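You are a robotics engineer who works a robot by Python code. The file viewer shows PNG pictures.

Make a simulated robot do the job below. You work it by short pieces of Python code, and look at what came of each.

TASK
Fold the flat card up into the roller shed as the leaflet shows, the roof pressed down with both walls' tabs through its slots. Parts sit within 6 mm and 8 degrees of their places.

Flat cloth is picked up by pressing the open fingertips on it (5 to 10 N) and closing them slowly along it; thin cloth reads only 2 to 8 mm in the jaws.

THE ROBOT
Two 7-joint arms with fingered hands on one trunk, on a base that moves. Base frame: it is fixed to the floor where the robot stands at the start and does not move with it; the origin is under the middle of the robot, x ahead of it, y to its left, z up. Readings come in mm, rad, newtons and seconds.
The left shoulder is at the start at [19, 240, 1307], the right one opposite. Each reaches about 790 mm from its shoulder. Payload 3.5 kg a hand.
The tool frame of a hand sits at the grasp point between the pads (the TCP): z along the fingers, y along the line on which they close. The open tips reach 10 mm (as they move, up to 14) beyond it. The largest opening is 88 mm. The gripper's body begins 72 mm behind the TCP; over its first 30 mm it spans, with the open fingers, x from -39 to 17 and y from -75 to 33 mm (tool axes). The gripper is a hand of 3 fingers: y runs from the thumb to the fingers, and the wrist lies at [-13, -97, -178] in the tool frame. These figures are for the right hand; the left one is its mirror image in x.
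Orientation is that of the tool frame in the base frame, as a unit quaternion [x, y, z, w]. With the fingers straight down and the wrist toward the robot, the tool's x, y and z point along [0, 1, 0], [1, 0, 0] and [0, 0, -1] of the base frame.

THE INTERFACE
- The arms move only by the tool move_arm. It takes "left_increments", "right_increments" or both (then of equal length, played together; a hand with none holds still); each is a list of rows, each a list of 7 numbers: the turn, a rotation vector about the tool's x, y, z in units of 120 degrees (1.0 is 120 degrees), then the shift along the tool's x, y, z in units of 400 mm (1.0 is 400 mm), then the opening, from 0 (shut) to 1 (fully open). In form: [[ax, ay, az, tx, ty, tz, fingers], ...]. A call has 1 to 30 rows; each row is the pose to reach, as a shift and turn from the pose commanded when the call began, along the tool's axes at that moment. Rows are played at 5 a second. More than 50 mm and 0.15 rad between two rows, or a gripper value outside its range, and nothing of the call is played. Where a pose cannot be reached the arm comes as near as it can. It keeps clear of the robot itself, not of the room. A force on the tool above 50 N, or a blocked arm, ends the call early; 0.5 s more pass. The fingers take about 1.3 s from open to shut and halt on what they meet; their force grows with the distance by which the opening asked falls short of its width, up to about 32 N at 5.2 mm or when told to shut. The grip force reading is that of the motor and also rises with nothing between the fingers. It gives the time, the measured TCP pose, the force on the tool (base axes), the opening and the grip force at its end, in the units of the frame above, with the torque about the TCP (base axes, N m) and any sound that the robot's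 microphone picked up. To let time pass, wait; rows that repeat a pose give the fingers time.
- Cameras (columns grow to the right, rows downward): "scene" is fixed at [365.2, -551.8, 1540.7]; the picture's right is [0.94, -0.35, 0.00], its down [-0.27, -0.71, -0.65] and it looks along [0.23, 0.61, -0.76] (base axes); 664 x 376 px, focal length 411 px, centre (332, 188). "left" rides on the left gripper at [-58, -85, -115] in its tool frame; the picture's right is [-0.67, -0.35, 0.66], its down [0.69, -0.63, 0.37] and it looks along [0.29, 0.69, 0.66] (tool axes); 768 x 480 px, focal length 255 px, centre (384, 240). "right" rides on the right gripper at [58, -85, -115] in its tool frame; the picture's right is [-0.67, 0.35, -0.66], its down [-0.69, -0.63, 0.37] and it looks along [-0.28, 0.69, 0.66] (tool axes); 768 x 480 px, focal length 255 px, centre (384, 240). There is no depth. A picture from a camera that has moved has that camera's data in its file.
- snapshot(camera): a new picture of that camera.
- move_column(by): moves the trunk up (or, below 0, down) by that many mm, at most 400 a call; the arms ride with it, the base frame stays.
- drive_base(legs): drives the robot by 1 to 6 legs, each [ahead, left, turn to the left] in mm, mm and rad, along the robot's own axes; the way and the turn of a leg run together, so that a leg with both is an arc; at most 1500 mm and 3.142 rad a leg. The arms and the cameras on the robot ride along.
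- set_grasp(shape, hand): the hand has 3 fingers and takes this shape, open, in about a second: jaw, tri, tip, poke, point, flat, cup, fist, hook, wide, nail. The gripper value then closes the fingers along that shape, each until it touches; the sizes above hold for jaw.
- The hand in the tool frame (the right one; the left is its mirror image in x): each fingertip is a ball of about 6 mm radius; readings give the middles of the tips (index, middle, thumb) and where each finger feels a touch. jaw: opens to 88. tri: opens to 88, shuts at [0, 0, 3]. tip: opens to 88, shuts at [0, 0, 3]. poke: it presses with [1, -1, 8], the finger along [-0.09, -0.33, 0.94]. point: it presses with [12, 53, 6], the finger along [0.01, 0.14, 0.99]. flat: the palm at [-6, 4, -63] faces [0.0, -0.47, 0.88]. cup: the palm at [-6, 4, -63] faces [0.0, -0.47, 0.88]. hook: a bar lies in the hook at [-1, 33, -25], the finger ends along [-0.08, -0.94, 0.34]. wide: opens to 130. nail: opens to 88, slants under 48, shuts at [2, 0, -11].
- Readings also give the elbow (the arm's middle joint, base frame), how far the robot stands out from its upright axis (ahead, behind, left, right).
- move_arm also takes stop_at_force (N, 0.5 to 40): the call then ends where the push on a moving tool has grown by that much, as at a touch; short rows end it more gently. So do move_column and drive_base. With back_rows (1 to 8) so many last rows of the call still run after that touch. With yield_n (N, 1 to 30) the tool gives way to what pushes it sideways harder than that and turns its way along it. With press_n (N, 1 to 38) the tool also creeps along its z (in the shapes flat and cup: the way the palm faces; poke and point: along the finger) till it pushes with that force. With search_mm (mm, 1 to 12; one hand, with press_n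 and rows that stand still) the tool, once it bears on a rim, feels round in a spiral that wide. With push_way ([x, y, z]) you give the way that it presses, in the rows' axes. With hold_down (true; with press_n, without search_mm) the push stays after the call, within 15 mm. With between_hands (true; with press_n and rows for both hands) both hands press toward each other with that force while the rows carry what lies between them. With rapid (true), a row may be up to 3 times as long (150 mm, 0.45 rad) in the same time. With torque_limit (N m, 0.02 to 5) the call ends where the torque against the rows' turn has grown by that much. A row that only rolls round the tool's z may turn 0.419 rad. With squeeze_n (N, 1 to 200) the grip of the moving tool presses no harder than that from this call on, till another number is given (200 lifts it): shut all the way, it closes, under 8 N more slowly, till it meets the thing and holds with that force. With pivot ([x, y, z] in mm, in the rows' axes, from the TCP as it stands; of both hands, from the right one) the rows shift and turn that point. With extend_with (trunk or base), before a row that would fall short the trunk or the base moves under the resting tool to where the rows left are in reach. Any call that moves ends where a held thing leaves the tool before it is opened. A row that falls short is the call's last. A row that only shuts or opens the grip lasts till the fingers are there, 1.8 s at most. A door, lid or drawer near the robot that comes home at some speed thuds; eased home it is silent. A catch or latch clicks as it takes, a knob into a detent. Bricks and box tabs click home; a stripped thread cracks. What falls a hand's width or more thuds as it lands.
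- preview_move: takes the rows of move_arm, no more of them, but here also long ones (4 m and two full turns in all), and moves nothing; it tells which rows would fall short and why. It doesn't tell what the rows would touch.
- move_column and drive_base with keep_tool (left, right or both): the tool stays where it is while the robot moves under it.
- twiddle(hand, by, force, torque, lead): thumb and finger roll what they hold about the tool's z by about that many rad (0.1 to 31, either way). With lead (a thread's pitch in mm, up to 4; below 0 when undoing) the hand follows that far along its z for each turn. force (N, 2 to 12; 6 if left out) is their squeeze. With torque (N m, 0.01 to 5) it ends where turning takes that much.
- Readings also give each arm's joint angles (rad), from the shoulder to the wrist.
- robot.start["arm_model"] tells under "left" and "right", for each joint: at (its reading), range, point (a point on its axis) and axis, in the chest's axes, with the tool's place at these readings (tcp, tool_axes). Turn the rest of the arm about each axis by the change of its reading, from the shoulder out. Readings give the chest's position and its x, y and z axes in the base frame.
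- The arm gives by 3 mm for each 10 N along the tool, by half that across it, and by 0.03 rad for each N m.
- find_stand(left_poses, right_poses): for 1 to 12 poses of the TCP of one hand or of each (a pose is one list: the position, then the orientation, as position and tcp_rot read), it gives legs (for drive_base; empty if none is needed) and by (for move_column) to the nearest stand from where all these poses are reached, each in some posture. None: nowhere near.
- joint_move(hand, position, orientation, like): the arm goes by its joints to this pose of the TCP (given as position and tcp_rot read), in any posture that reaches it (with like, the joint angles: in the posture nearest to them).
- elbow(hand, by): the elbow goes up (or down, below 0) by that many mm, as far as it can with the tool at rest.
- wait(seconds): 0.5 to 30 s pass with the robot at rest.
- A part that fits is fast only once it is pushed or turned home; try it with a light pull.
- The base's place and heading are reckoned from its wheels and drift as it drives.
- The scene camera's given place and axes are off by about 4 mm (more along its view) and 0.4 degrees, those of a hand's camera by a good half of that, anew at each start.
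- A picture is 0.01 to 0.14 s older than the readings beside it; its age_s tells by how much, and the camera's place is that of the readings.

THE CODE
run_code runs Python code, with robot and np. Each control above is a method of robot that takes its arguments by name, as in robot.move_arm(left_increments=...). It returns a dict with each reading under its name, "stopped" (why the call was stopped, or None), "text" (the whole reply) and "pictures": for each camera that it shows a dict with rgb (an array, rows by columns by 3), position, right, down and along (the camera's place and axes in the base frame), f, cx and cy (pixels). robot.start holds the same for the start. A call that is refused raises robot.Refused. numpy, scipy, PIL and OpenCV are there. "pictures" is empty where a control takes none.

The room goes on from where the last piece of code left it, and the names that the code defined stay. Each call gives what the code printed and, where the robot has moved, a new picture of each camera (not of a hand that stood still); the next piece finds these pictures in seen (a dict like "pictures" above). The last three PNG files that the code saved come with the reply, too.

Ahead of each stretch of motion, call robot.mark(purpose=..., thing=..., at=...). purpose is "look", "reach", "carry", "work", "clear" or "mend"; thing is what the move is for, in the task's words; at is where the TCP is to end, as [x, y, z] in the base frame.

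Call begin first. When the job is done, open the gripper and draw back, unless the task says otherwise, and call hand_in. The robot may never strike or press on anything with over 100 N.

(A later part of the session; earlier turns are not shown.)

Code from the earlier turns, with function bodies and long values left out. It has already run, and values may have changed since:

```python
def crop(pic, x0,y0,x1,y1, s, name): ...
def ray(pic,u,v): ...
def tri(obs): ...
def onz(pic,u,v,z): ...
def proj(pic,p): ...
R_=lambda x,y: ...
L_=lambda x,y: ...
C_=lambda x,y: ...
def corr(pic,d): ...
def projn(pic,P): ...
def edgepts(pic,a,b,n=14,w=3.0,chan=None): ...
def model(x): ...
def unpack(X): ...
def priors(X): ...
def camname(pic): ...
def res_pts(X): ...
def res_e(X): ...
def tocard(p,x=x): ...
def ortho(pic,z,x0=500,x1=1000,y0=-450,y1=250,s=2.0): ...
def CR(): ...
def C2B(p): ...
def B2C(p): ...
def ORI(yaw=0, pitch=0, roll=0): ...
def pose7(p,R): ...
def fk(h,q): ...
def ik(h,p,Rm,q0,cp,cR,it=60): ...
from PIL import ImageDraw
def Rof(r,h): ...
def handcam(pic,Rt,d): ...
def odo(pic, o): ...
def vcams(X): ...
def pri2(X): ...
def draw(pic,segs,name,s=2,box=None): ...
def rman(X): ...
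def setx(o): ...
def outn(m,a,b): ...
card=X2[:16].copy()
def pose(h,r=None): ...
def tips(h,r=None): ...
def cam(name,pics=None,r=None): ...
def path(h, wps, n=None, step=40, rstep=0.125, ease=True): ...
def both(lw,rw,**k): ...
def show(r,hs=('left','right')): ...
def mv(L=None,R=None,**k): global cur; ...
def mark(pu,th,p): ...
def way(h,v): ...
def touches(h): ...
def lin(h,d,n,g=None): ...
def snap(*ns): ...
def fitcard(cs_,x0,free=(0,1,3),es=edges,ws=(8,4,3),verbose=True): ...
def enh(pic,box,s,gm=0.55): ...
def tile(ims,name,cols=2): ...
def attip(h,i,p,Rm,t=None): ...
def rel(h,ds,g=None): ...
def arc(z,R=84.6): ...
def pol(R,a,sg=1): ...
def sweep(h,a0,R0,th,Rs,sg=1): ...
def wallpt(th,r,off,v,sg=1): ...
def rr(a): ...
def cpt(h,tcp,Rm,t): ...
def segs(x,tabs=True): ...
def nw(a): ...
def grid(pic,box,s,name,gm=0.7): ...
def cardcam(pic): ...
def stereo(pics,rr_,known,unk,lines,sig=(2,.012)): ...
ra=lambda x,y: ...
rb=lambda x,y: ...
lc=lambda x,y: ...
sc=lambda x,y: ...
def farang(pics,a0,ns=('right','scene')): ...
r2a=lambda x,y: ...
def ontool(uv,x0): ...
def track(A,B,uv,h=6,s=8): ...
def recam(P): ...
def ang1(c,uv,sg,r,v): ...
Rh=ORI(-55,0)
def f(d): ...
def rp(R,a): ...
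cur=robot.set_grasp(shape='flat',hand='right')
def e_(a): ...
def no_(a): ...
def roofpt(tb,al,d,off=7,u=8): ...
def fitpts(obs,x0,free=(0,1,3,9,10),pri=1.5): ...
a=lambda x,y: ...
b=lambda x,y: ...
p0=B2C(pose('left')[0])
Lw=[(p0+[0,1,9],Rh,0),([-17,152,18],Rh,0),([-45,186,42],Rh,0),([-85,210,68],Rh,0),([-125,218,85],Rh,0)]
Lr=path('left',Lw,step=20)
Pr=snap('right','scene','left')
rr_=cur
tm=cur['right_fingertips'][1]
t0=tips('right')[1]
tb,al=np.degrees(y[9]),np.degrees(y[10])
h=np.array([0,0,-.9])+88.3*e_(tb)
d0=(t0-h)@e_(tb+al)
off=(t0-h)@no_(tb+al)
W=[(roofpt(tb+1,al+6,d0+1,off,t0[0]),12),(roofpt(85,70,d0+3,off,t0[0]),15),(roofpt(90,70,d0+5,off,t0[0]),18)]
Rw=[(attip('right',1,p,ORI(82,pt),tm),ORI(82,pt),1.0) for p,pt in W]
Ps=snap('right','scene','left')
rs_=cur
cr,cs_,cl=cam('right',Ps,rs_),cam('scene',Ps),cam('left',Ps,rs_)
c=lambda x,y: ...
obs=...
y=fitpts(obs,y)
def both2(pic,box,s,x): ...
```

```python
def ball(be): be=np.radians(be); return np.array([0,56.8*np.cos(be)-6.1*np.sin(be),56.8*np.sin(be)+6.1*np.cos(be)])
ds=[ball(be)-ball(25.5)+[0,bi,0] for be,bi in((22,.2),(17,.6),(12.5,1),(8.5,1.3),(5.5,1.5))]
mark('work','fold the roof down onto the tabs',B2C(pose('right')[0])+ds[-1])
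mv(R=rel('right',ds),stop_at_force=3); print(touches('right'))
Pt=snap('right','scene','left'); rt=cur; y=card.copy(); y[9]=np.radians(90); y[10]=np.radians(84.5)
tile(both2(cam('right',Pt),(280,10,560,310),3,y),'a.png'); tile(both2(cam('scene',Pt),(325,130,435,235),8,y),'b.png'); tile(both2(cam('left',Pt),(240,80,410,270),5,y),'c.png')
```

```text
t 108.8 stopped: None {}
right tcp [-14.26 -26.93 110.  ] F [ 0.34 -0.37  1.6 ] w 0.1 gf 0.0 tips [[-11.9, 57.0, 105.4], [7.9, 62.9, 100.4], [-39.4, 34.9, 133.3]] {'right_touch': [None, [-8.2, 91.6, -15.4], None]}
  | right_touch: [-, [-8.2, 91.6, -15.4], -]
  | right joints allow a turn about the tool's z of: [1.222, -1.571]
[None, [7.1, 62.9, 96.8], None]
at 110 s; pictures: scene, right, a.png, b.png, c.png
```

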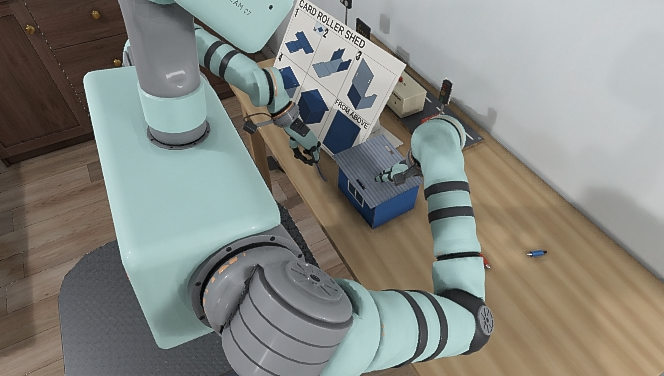

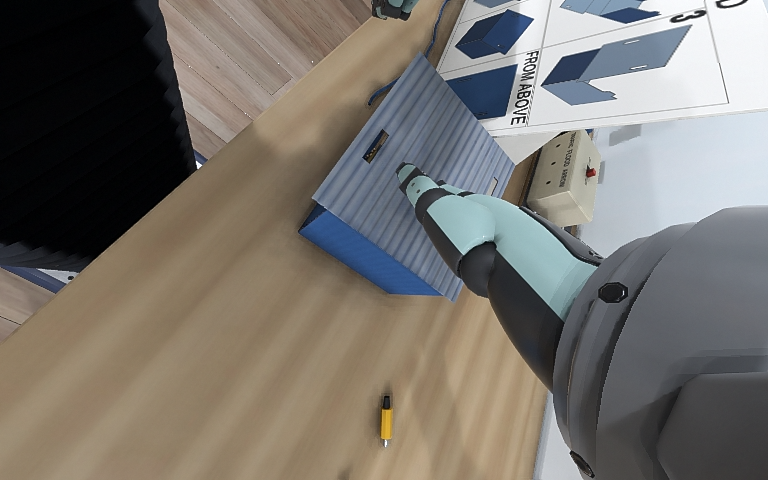

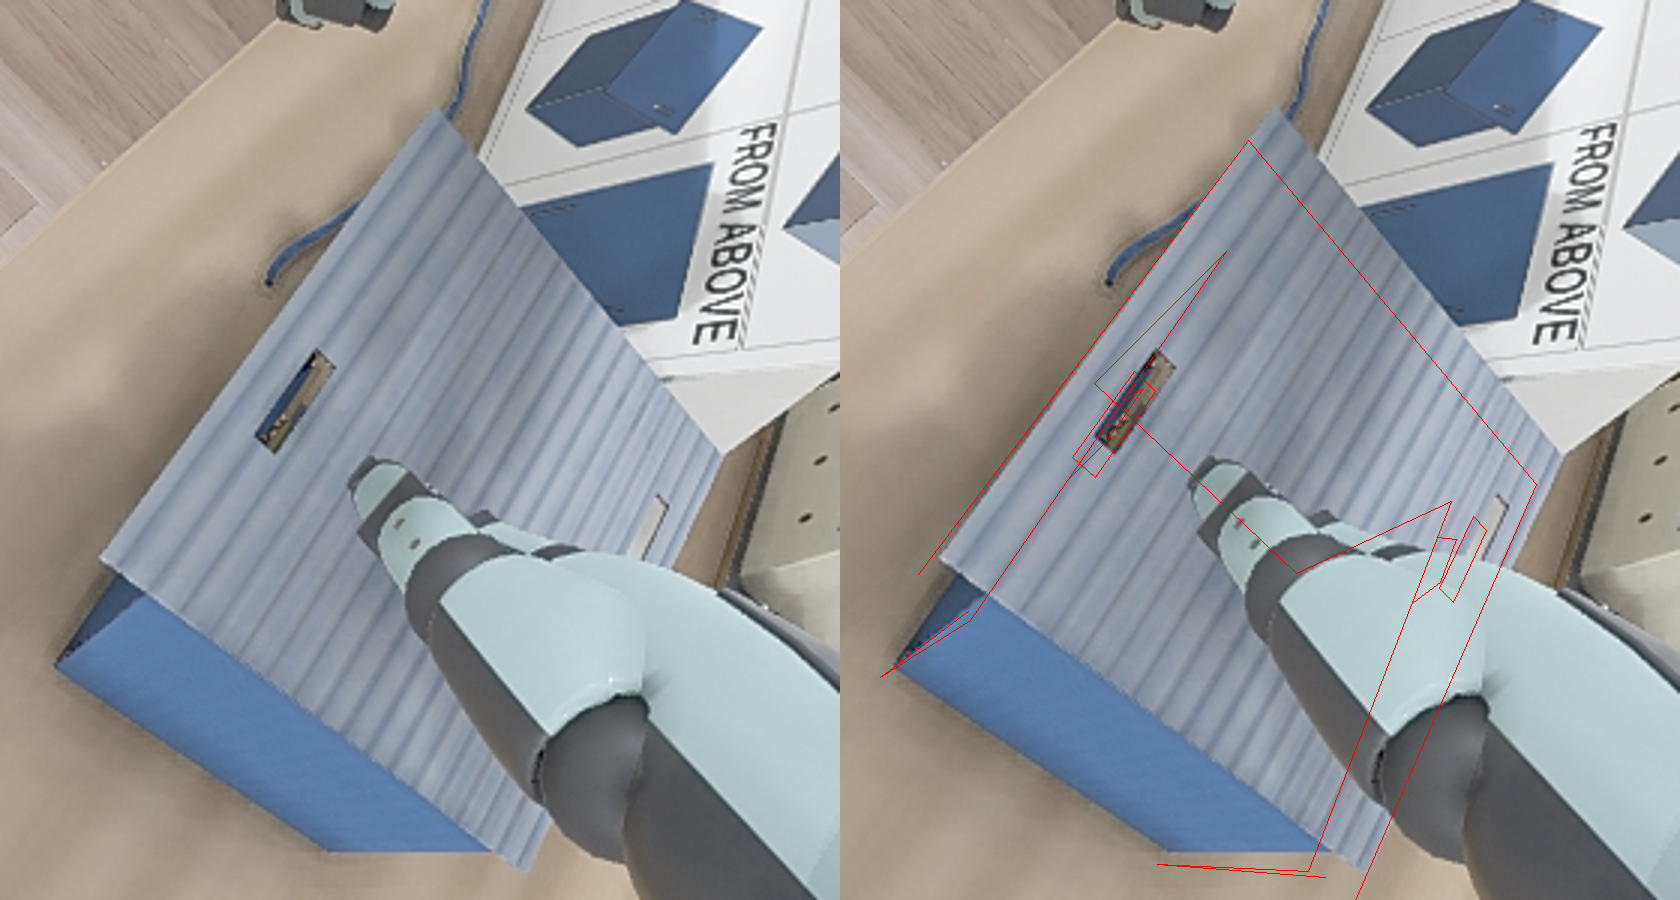

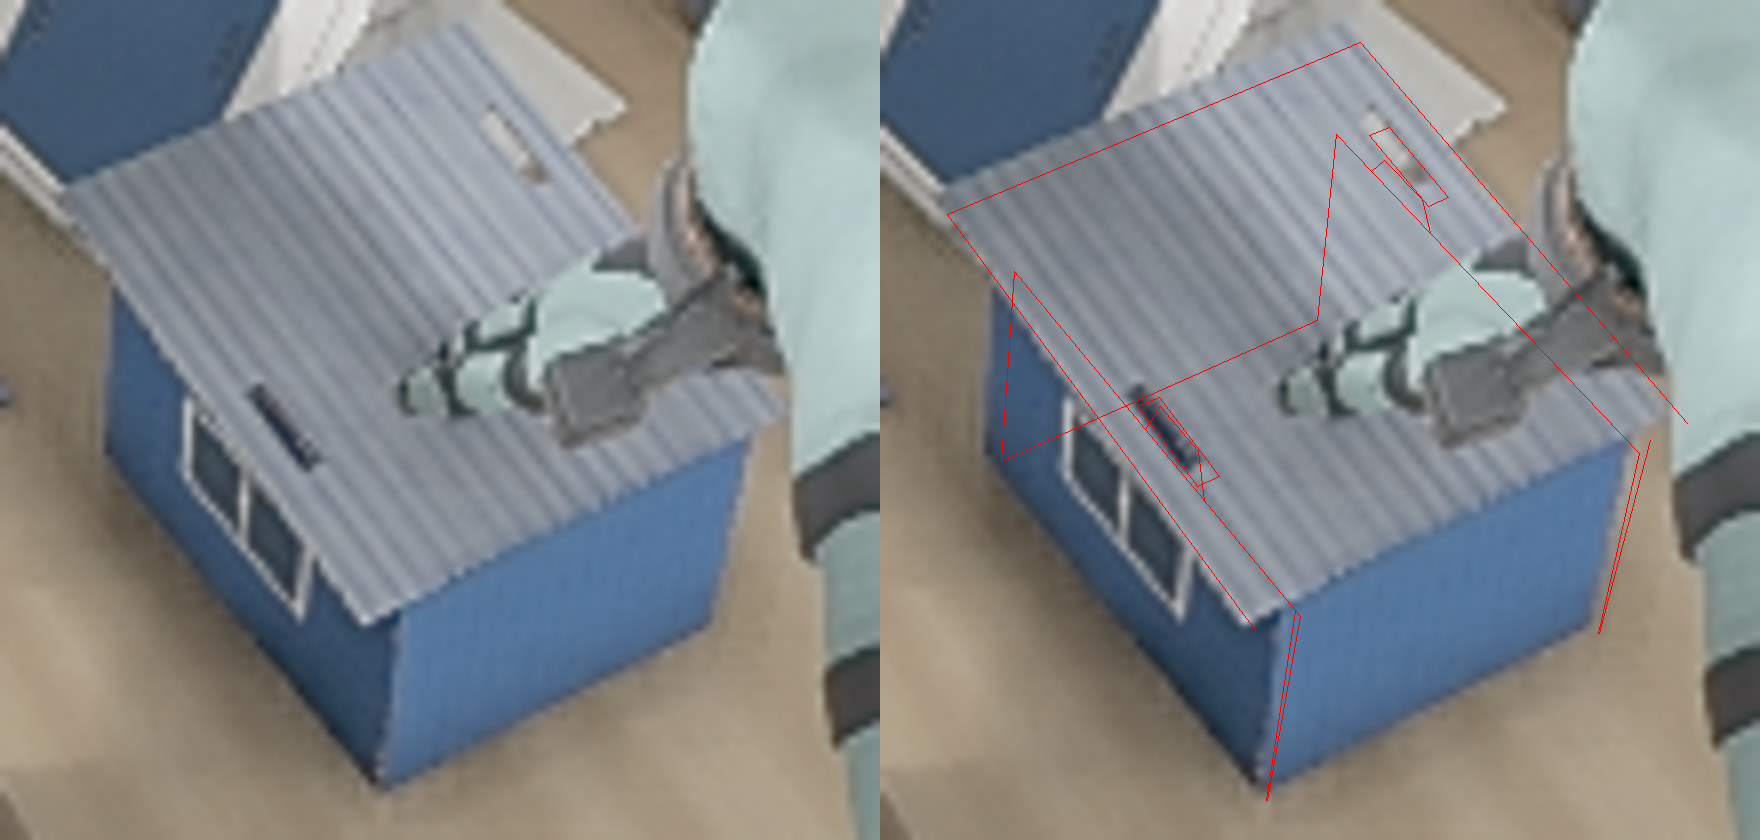

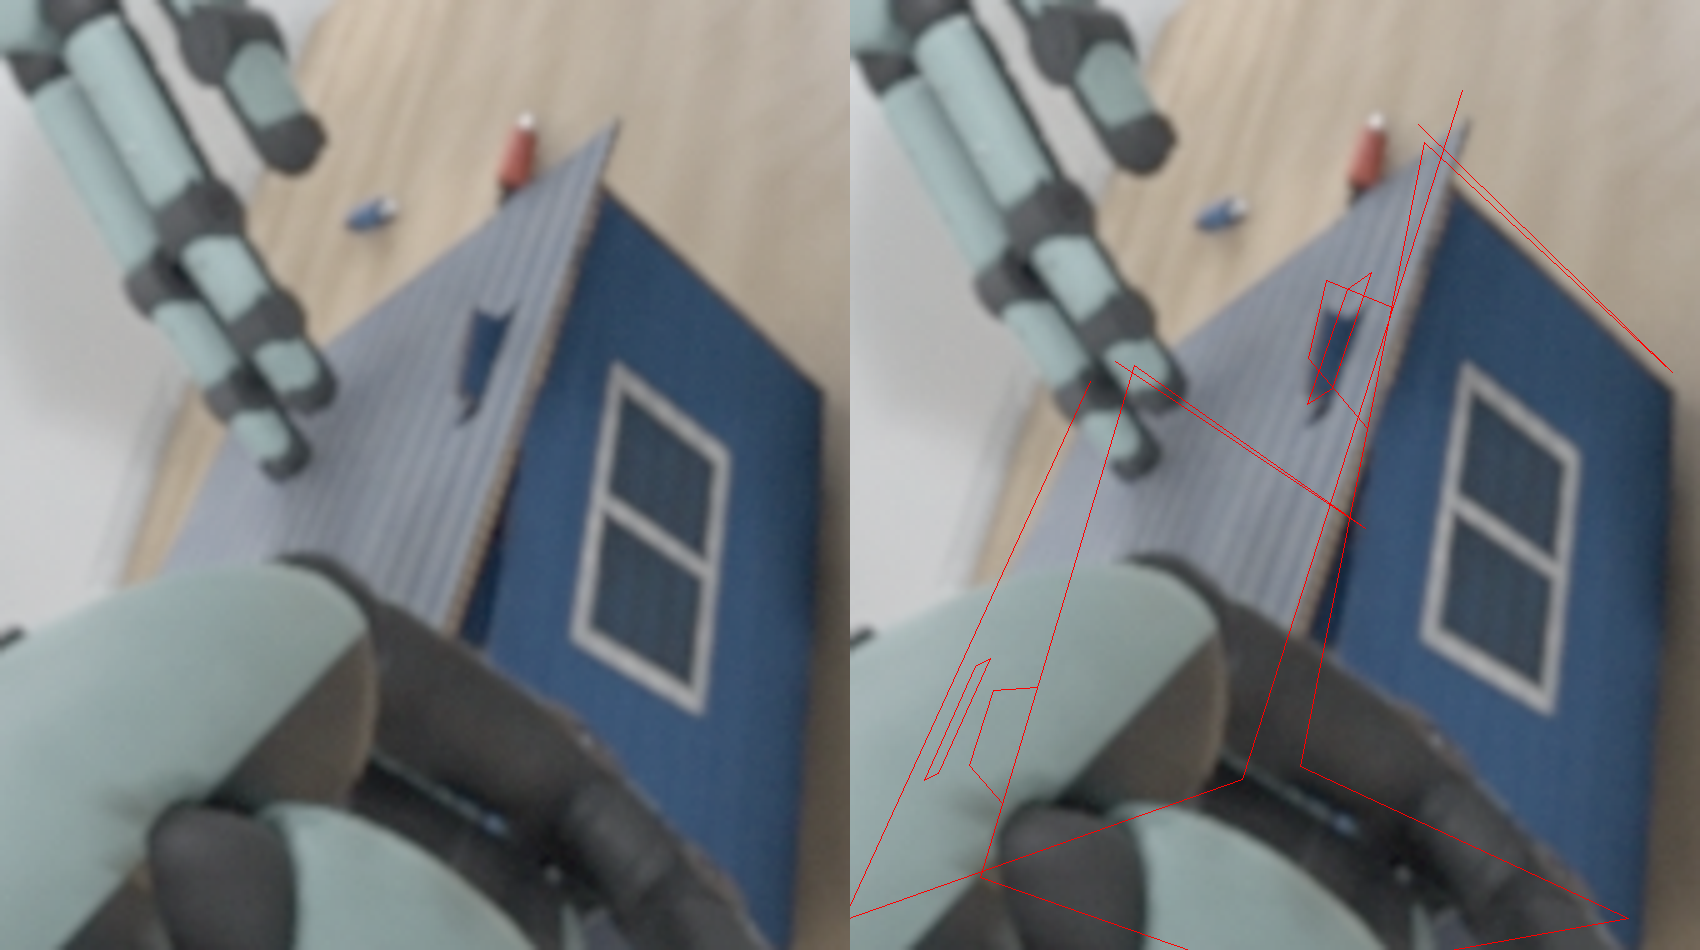

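```python
mark('work','press the roof down over the tabs',B2C(pose('right')[0])+[0,0,-11])
mv(R=rel('right',[[0,0,-z] for z in (2,4,6,8,10,12,14)]),stop_at_force=4); print(touches('right'),cur['right_fingertips'])
Pu=snap('right','scene','left'); ru=cur
enh(Pu['right'],(280,10,560,310),4,.7).save('a.png'); enh(Pu['scene'],(325,130,435,235),10,.7).save('b.png'); enh(Pu['left'],(240,80,410,270),6,.7).save('c.png')
```

```text
t 111.9 stopped: stopped in row 7 (right hand): the force on the tool changed by as much as was asked; the commanded pose now lies on the row's line, as far along as the tool got {}
right tcp [-13.48 -26.06 101.2 ] F [-0.04  0.31  2.9 ] w 0.1 gf 0.1 tips [[-11.1, 57.9, 96.8], [7.8, 61.6, 90.3], [-38.6, 35.7, 124.7]] {'right_touch': [None, [-8.6, 90.9, -13.1], None]}
  | right_touch: [-, [-8.6, 90.9, -13.1], -]
  | right joints allow a turn about the tool's z of: [1.571, -1.571]
  | stopped in row 7 (right hand): the force on the tool changed by as much as was asked; the commanded pose now lies on the row's line, as far along as the tool got
[None, [8.0, 62.4, 86.2], None] [[9.7, 80.9, -21.0], [-8.5, 88.9, -16.8], [33.7, 47.7, -39.8]]
at 113 s; pictures: scene, right, a.png, b.png, c.png
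```

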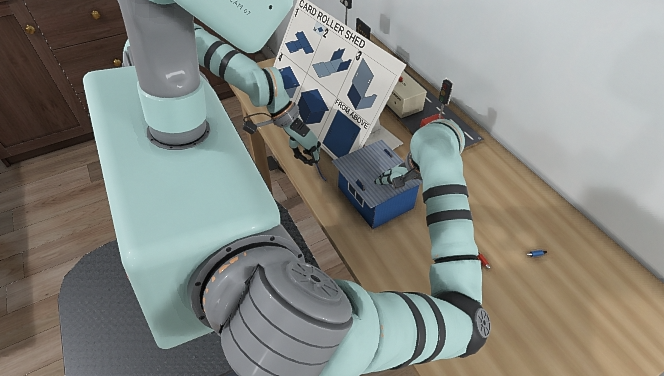

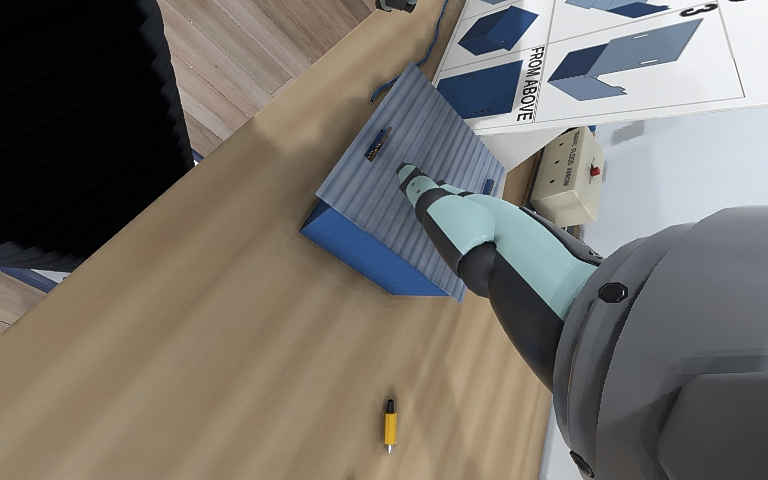

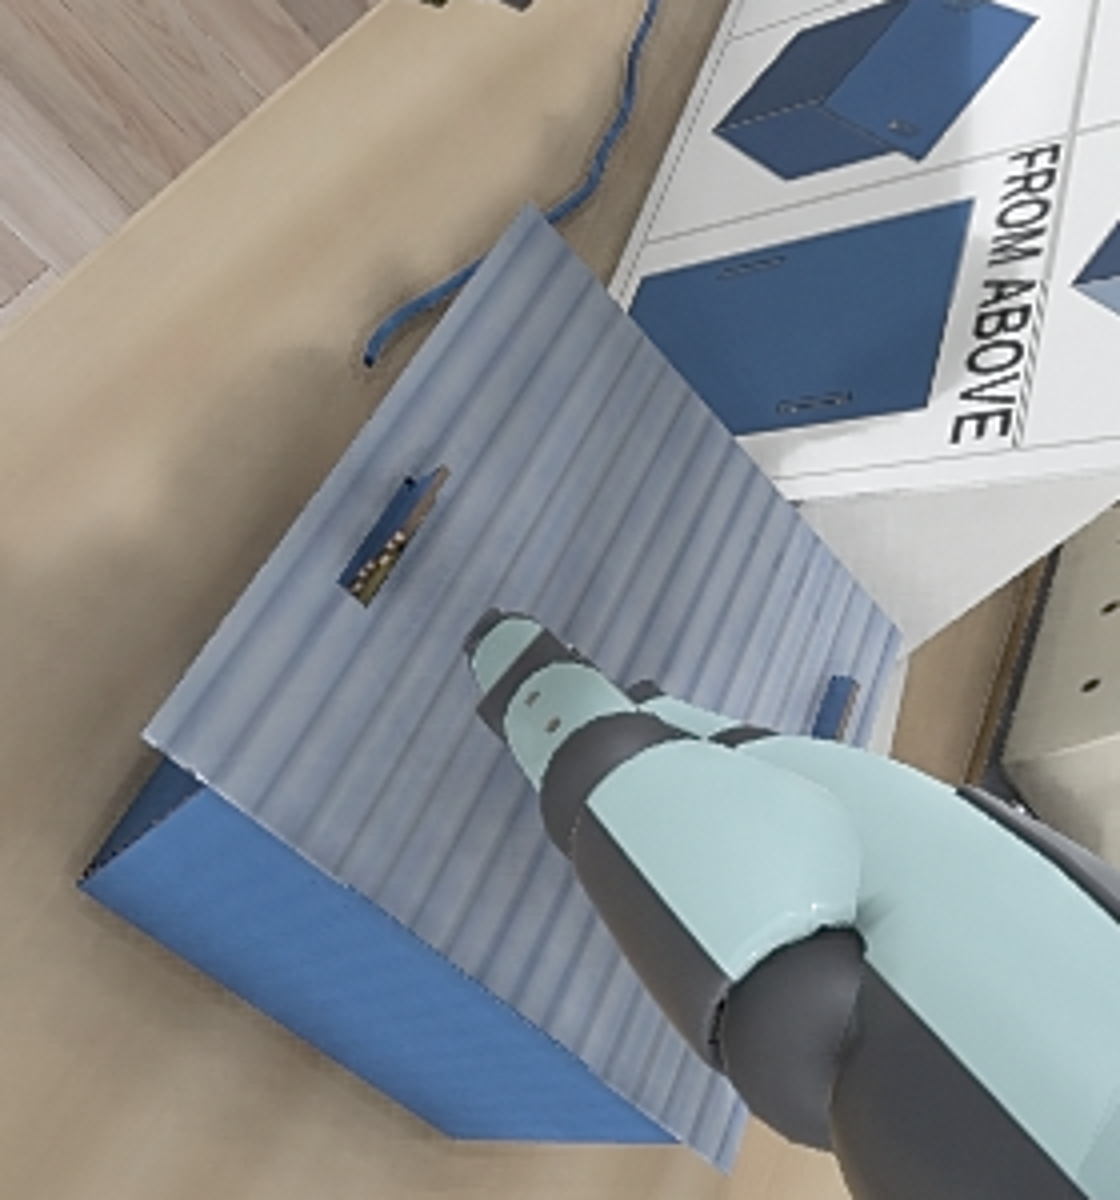

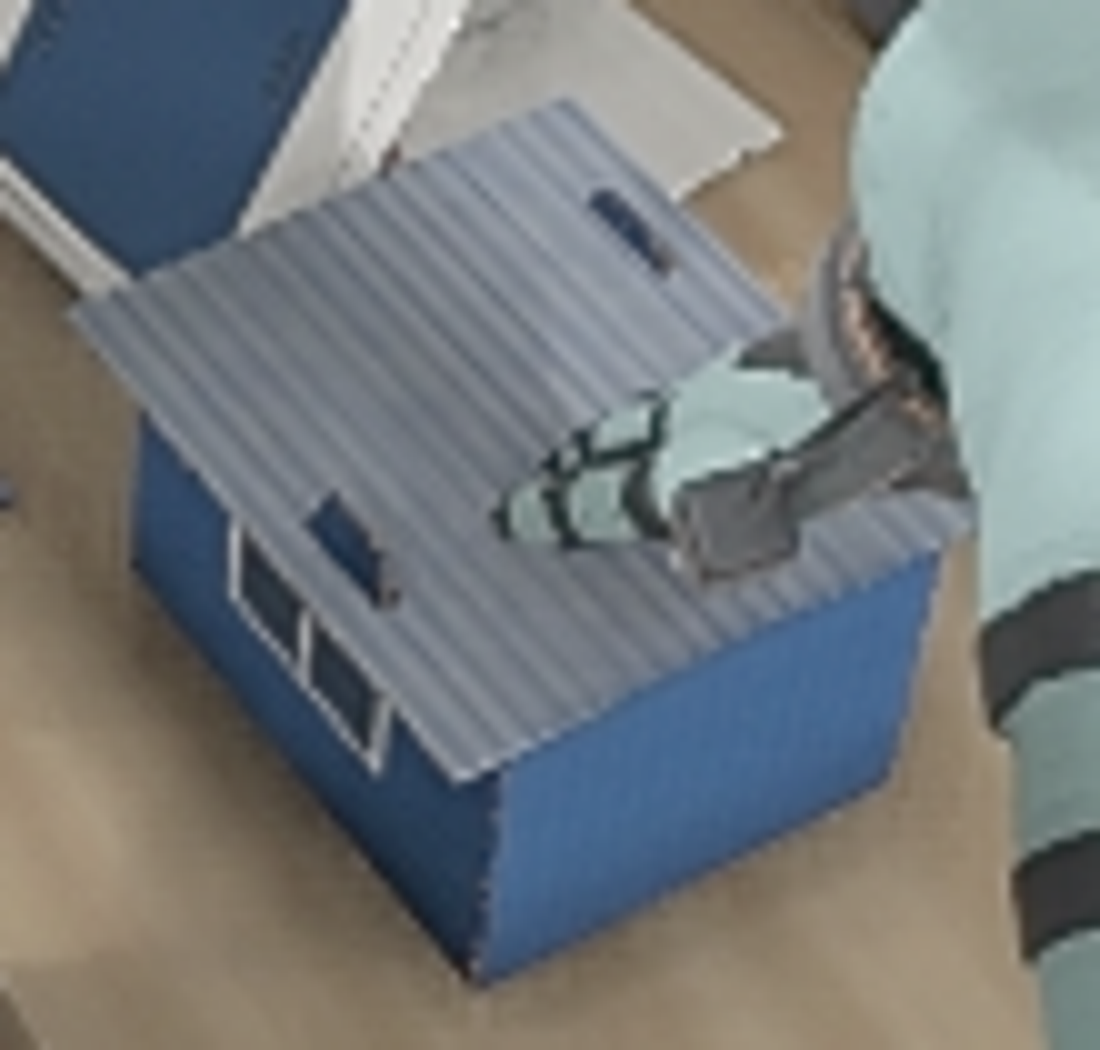

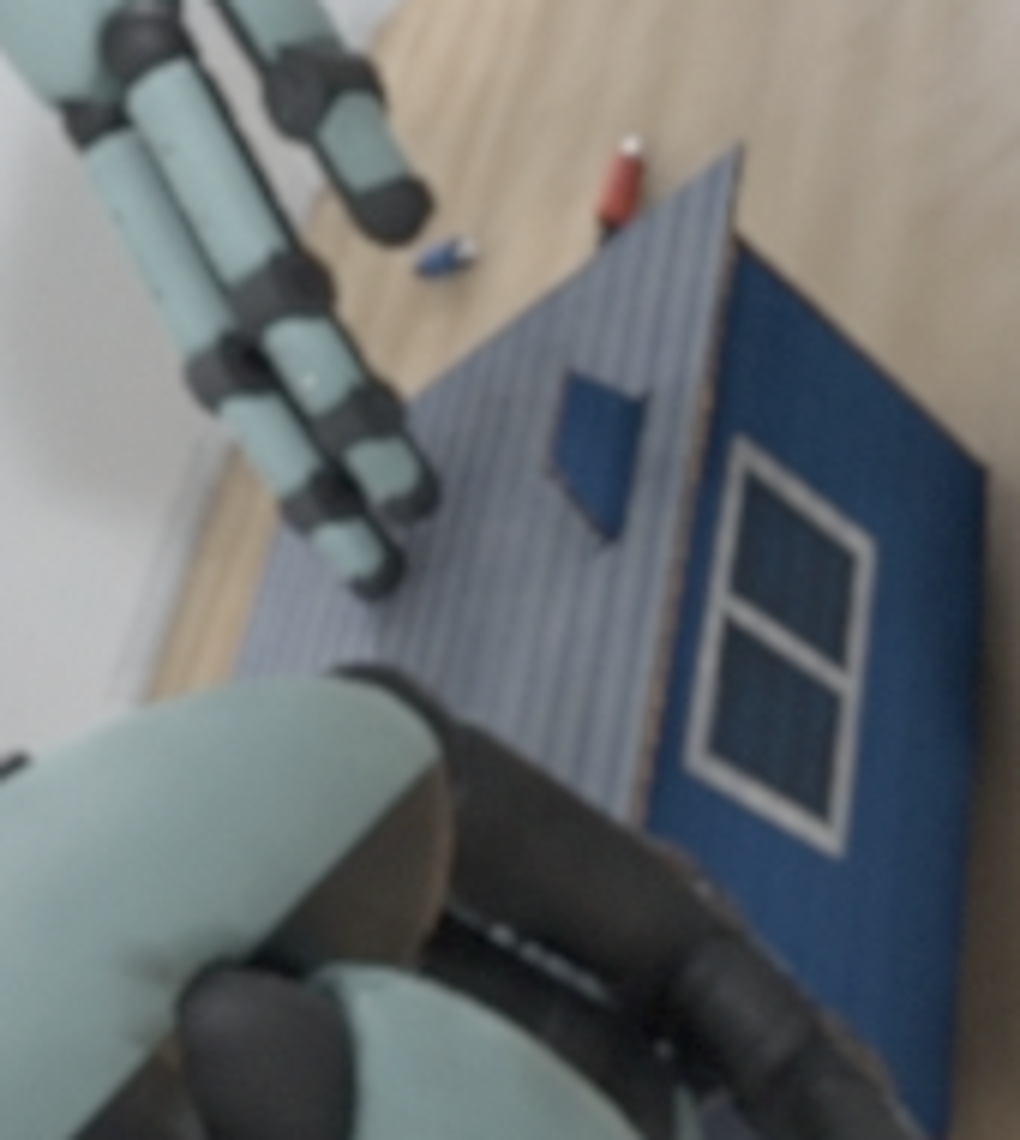

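```python
P=snap('right','scene','left')
enh(P['scene'],(325,130,435,235),8,1.0).save('a.png')
enh(P['right'],(280,10,560,310),3,1.0).save('b.png')
enh(P['left'],(240,80,410,270),5,1.0).save('c.png')
show(cur)
```

```text
t 111.9 stopped: stopped in row 7 (right hand): the force on the tool changed by as much as was asked; the commanded pose now lies on the row's line, as far along as the tool got {}
left tcp [-125.58  197.83   79.3 ] F [0.02 0.1  0.2 ] w 0.2 gf 31.9 tips [[-127.7, 193.8, 91.0], [-121.1, 203.5, 128.2], [-128.1, 200.8, 91.9]] {}
right tcp [-13.48 -26.06 101.2 ] F [-0.04  0.31  2.9 ] w 0.1 gf 0.1 tips [[-11.1, 57.9, 96.8], [7.8, 61.6, 90.3], [-38.6, 35.7, 124.7]] {'right_touch': [None, [-8.6, 90.9, -13.1], None]}
  | right_touch: [-, [-8.6, 90.9, -13.1], -]
  | right joints allow a turn about the tool's z of: [1.571, -1.571]
  | stopped in row 7 (right hand): the force on the tool changed by as much as was asked; the commanded pose now lies on the row's line, as far along as the tool got
at 115 s; pictures: a.png, b.png, c.png
```

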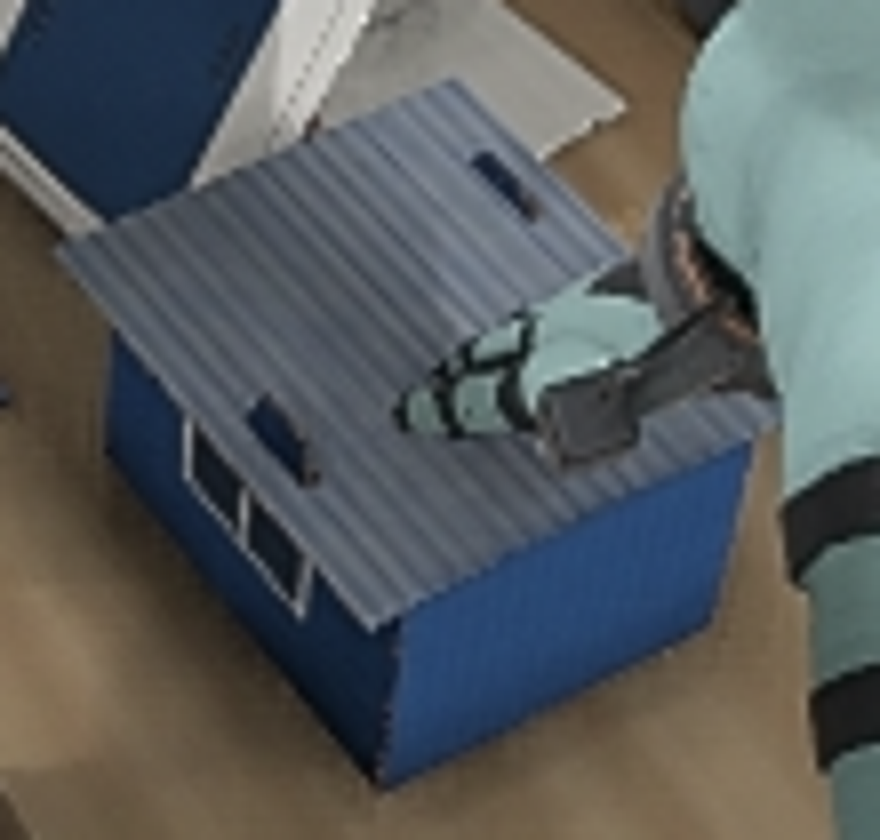

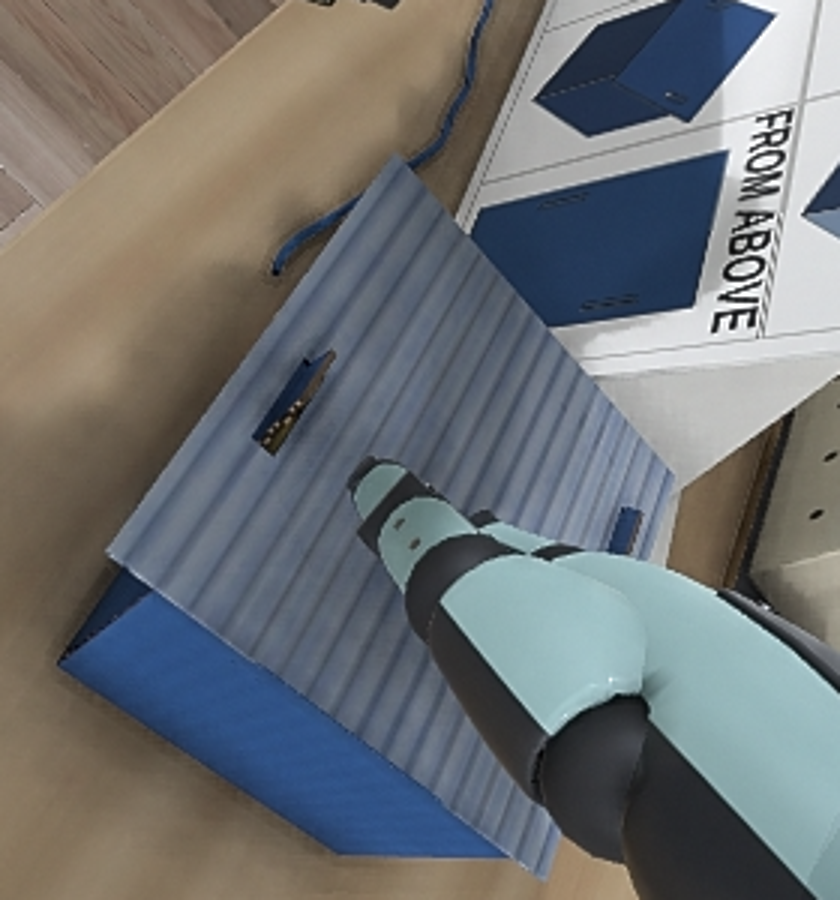

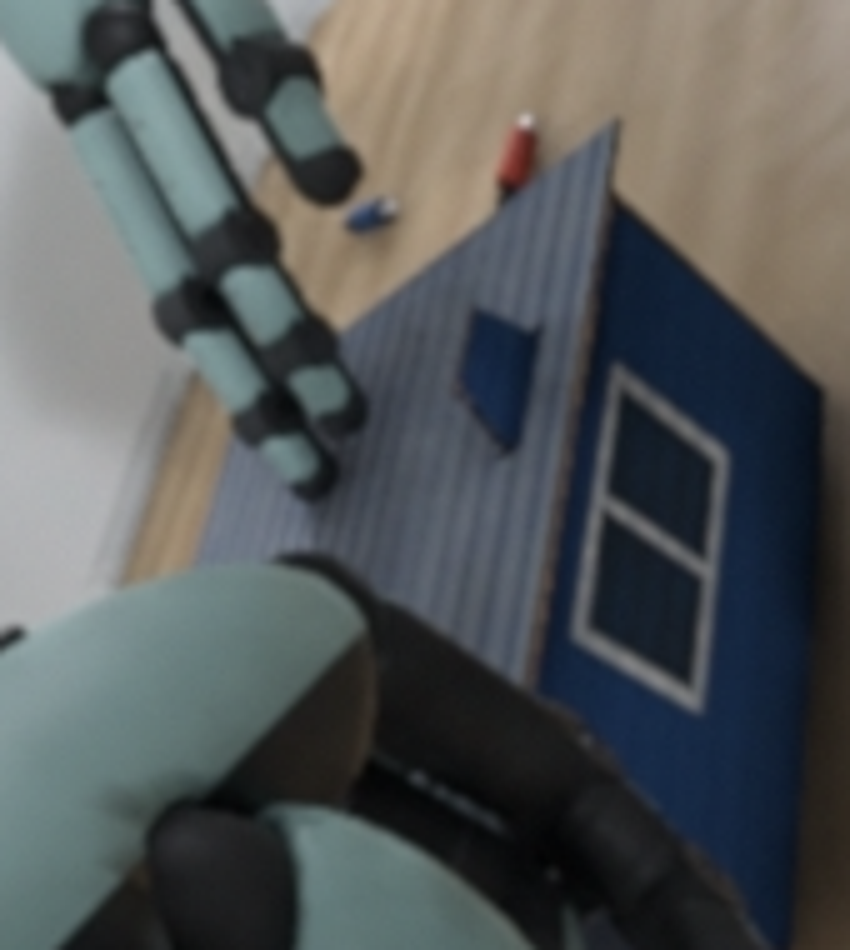

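```python
mark('work','roof',(-13.5,-26,97))
r=mv(R=rel('right',[(0,0,0)]*8),press_n=8,push_way=way('right',[0,0,-1]))
print(r['text'][-600:])
P2=snap('right','scene','left')
enh(P2['scene'],(325,130,435,235),8,1.0).save('a.png')
enh(P2['right'],(280,10,560,310),3,1.0).save('b.png')
enh(P2['left'],(240,80,410,270),5,1.0).save('c.png')
```

```text
t 117.7 stopped: None {}
right tcp [-12.43 -25.34  99.9 ] F [-0.42 -0.63  8.2 ] w 0.1 gf 0.0 tips [[-9.9, 58.7, 96.8], [9.2, 62.6, 89.9], [-37.5, 36.1, 124.3]] {'right_touch': [None, [-8.7, 89.4, -12.8], None]}
  | left_mean force: [0.08, -0.29, 0.08]
  | right_mean force: [-0.02, -0.89, 6.54]
  | right_touch: [-, [-8.7, 89.4, -12.8], -]
  | right joints allow a turn about the tool's z of: [1.745, -1.571]
 0.1
right_grip_force: 0.0
right_shape: flat
right_fingertips: [[9.7, 80.9, -21.0], [-8.6, 89.2, -16.3], [33.7, 47.7, -39.8]]
right_touch: [-, [-8.7, 89.4, -12.8], -]
right_joint angles: [0.927, 0.314, -0.74, 1.744, 1.623, -2.025, 0.386]
right_elbow: [610.6, -394.3, 963.0]
right joints allow a turn about the tool's z of: [1.745, -1.571]
trunk travel left (down, up): [-231.0, 223.0]
robot x, y, heading: [283.8, -166.7, 0.133]
stands out: [479.0, 257.0, 605.0, 335.0]
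chest position: [292.6, -162.6, 1154.2]
chest axes: [[0.9821, 0.132, -0.1341], [-0.1334, 0.9911, -0.001], [0.1327, 0.0189, 0.991]]
at 119 s; pictures: scene, a.png, b.png, c.png
```

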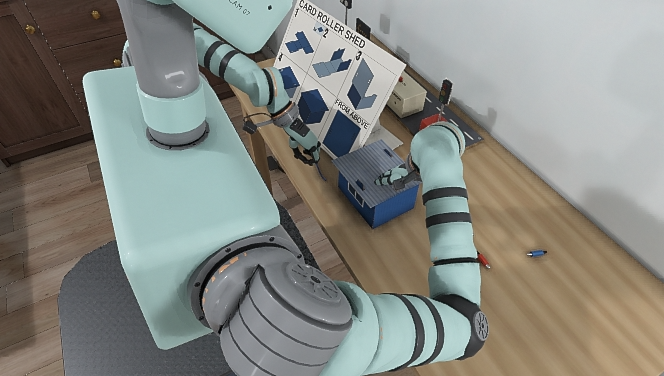

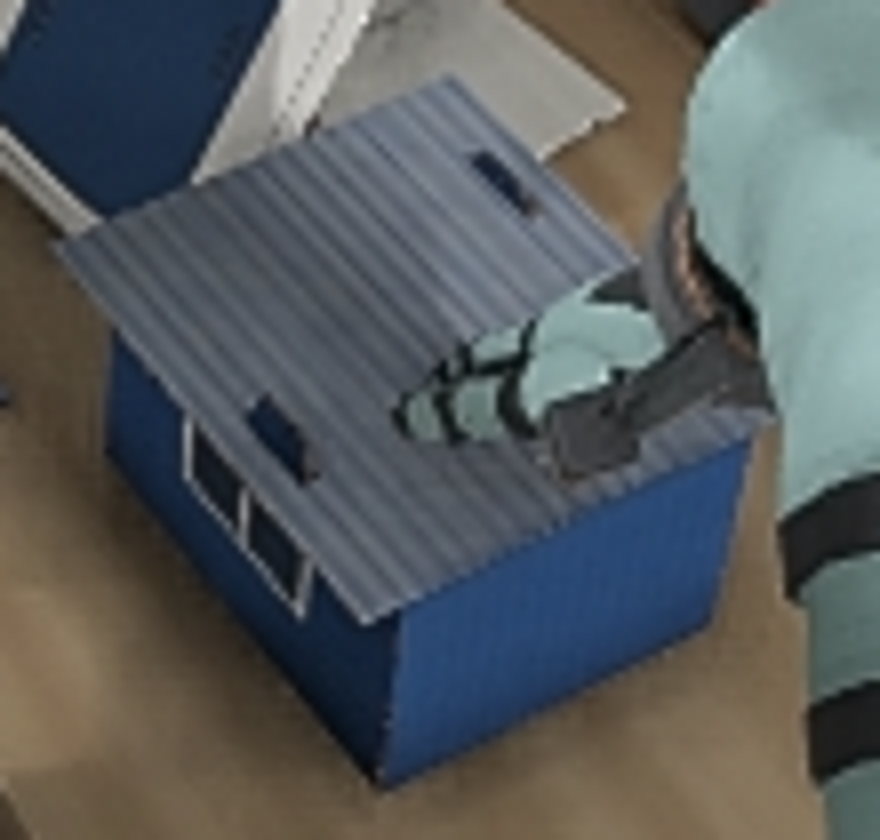

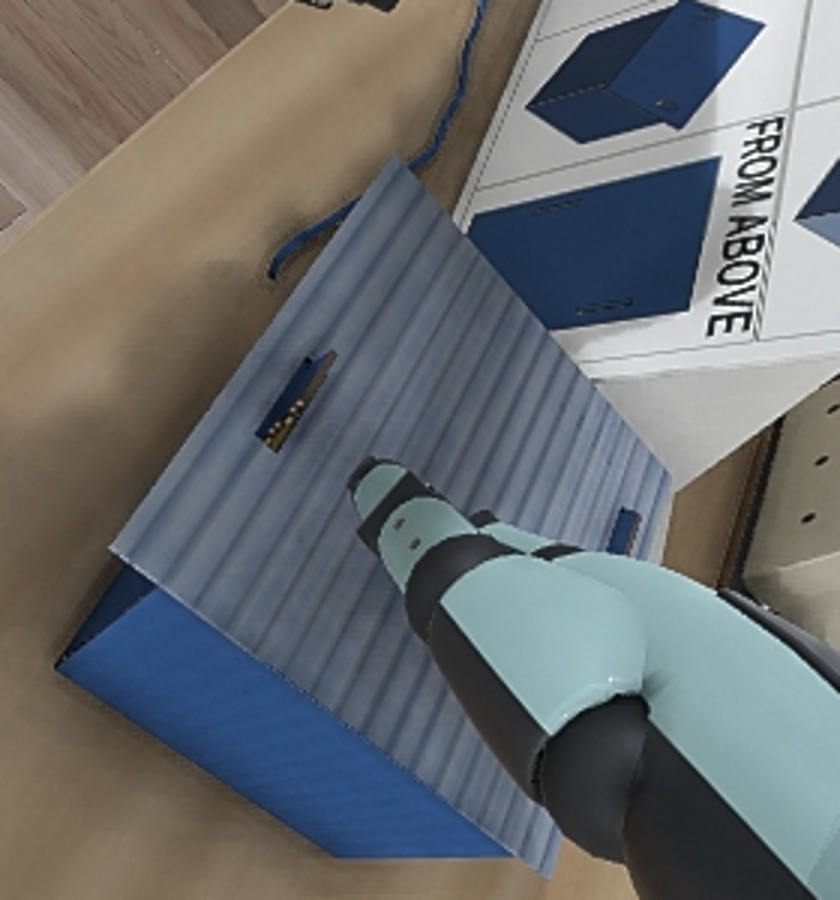

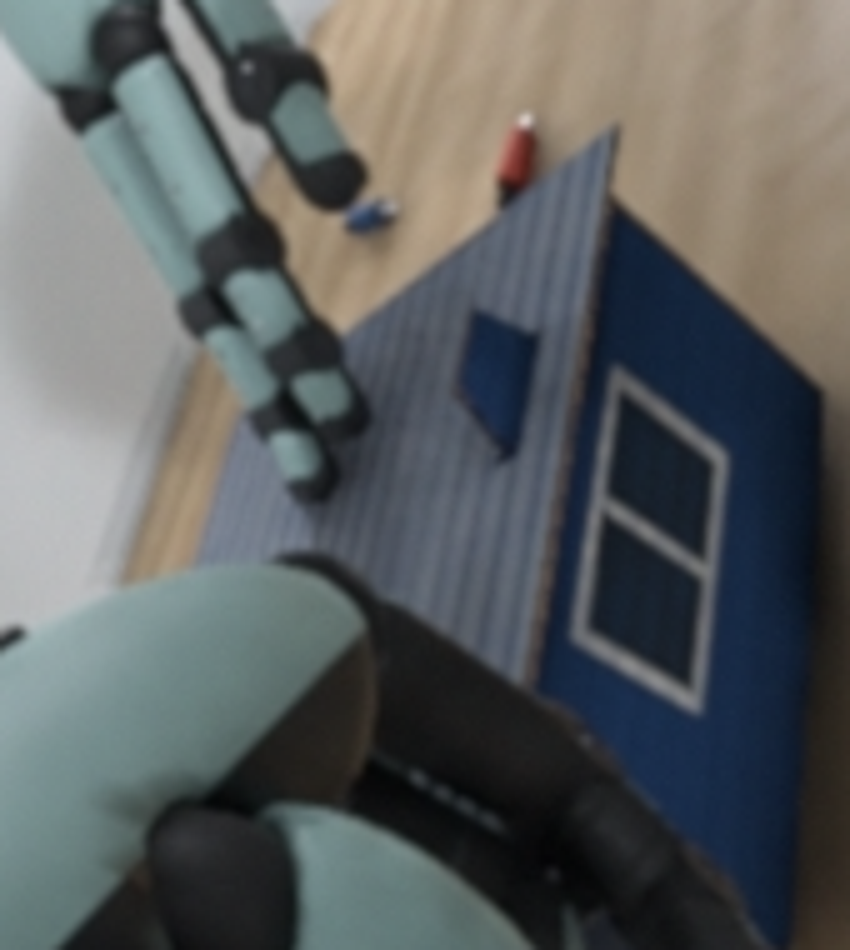

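```python
mark('clear','roof',(-12.4,-25.3,111))
r=mv(R=rel('right',[(0,0,z) for z in (1.2,2.8,5,8,11)]))
P3=snap('right','scene','left')
enh(P3['scene'],(325,130,435,235),8,1.0).save('a.png')
enh(P3['right'],(280,10,560,310),3,1.0).save('b.png')
enh(P3['left'],(240,80,410,270),5,1.0).save('c.png')
```

```text
t 120.5 stopped: None {}
right tcp [-13.88 -25.99 107.4 ] F [-0.06  0.22 -0.9 ] w 0.1 gf 0.0 tips [[-11.5, 58.0, 102.5], [7.5, 58.6, 94.3], [-38.9, 35.9, 130.6]] {}
  | right joints allow a turn about the tool's z of: [1.396, -1.571]
at 121 s; pictures: scene, right, a.png, b.png, c.png
```

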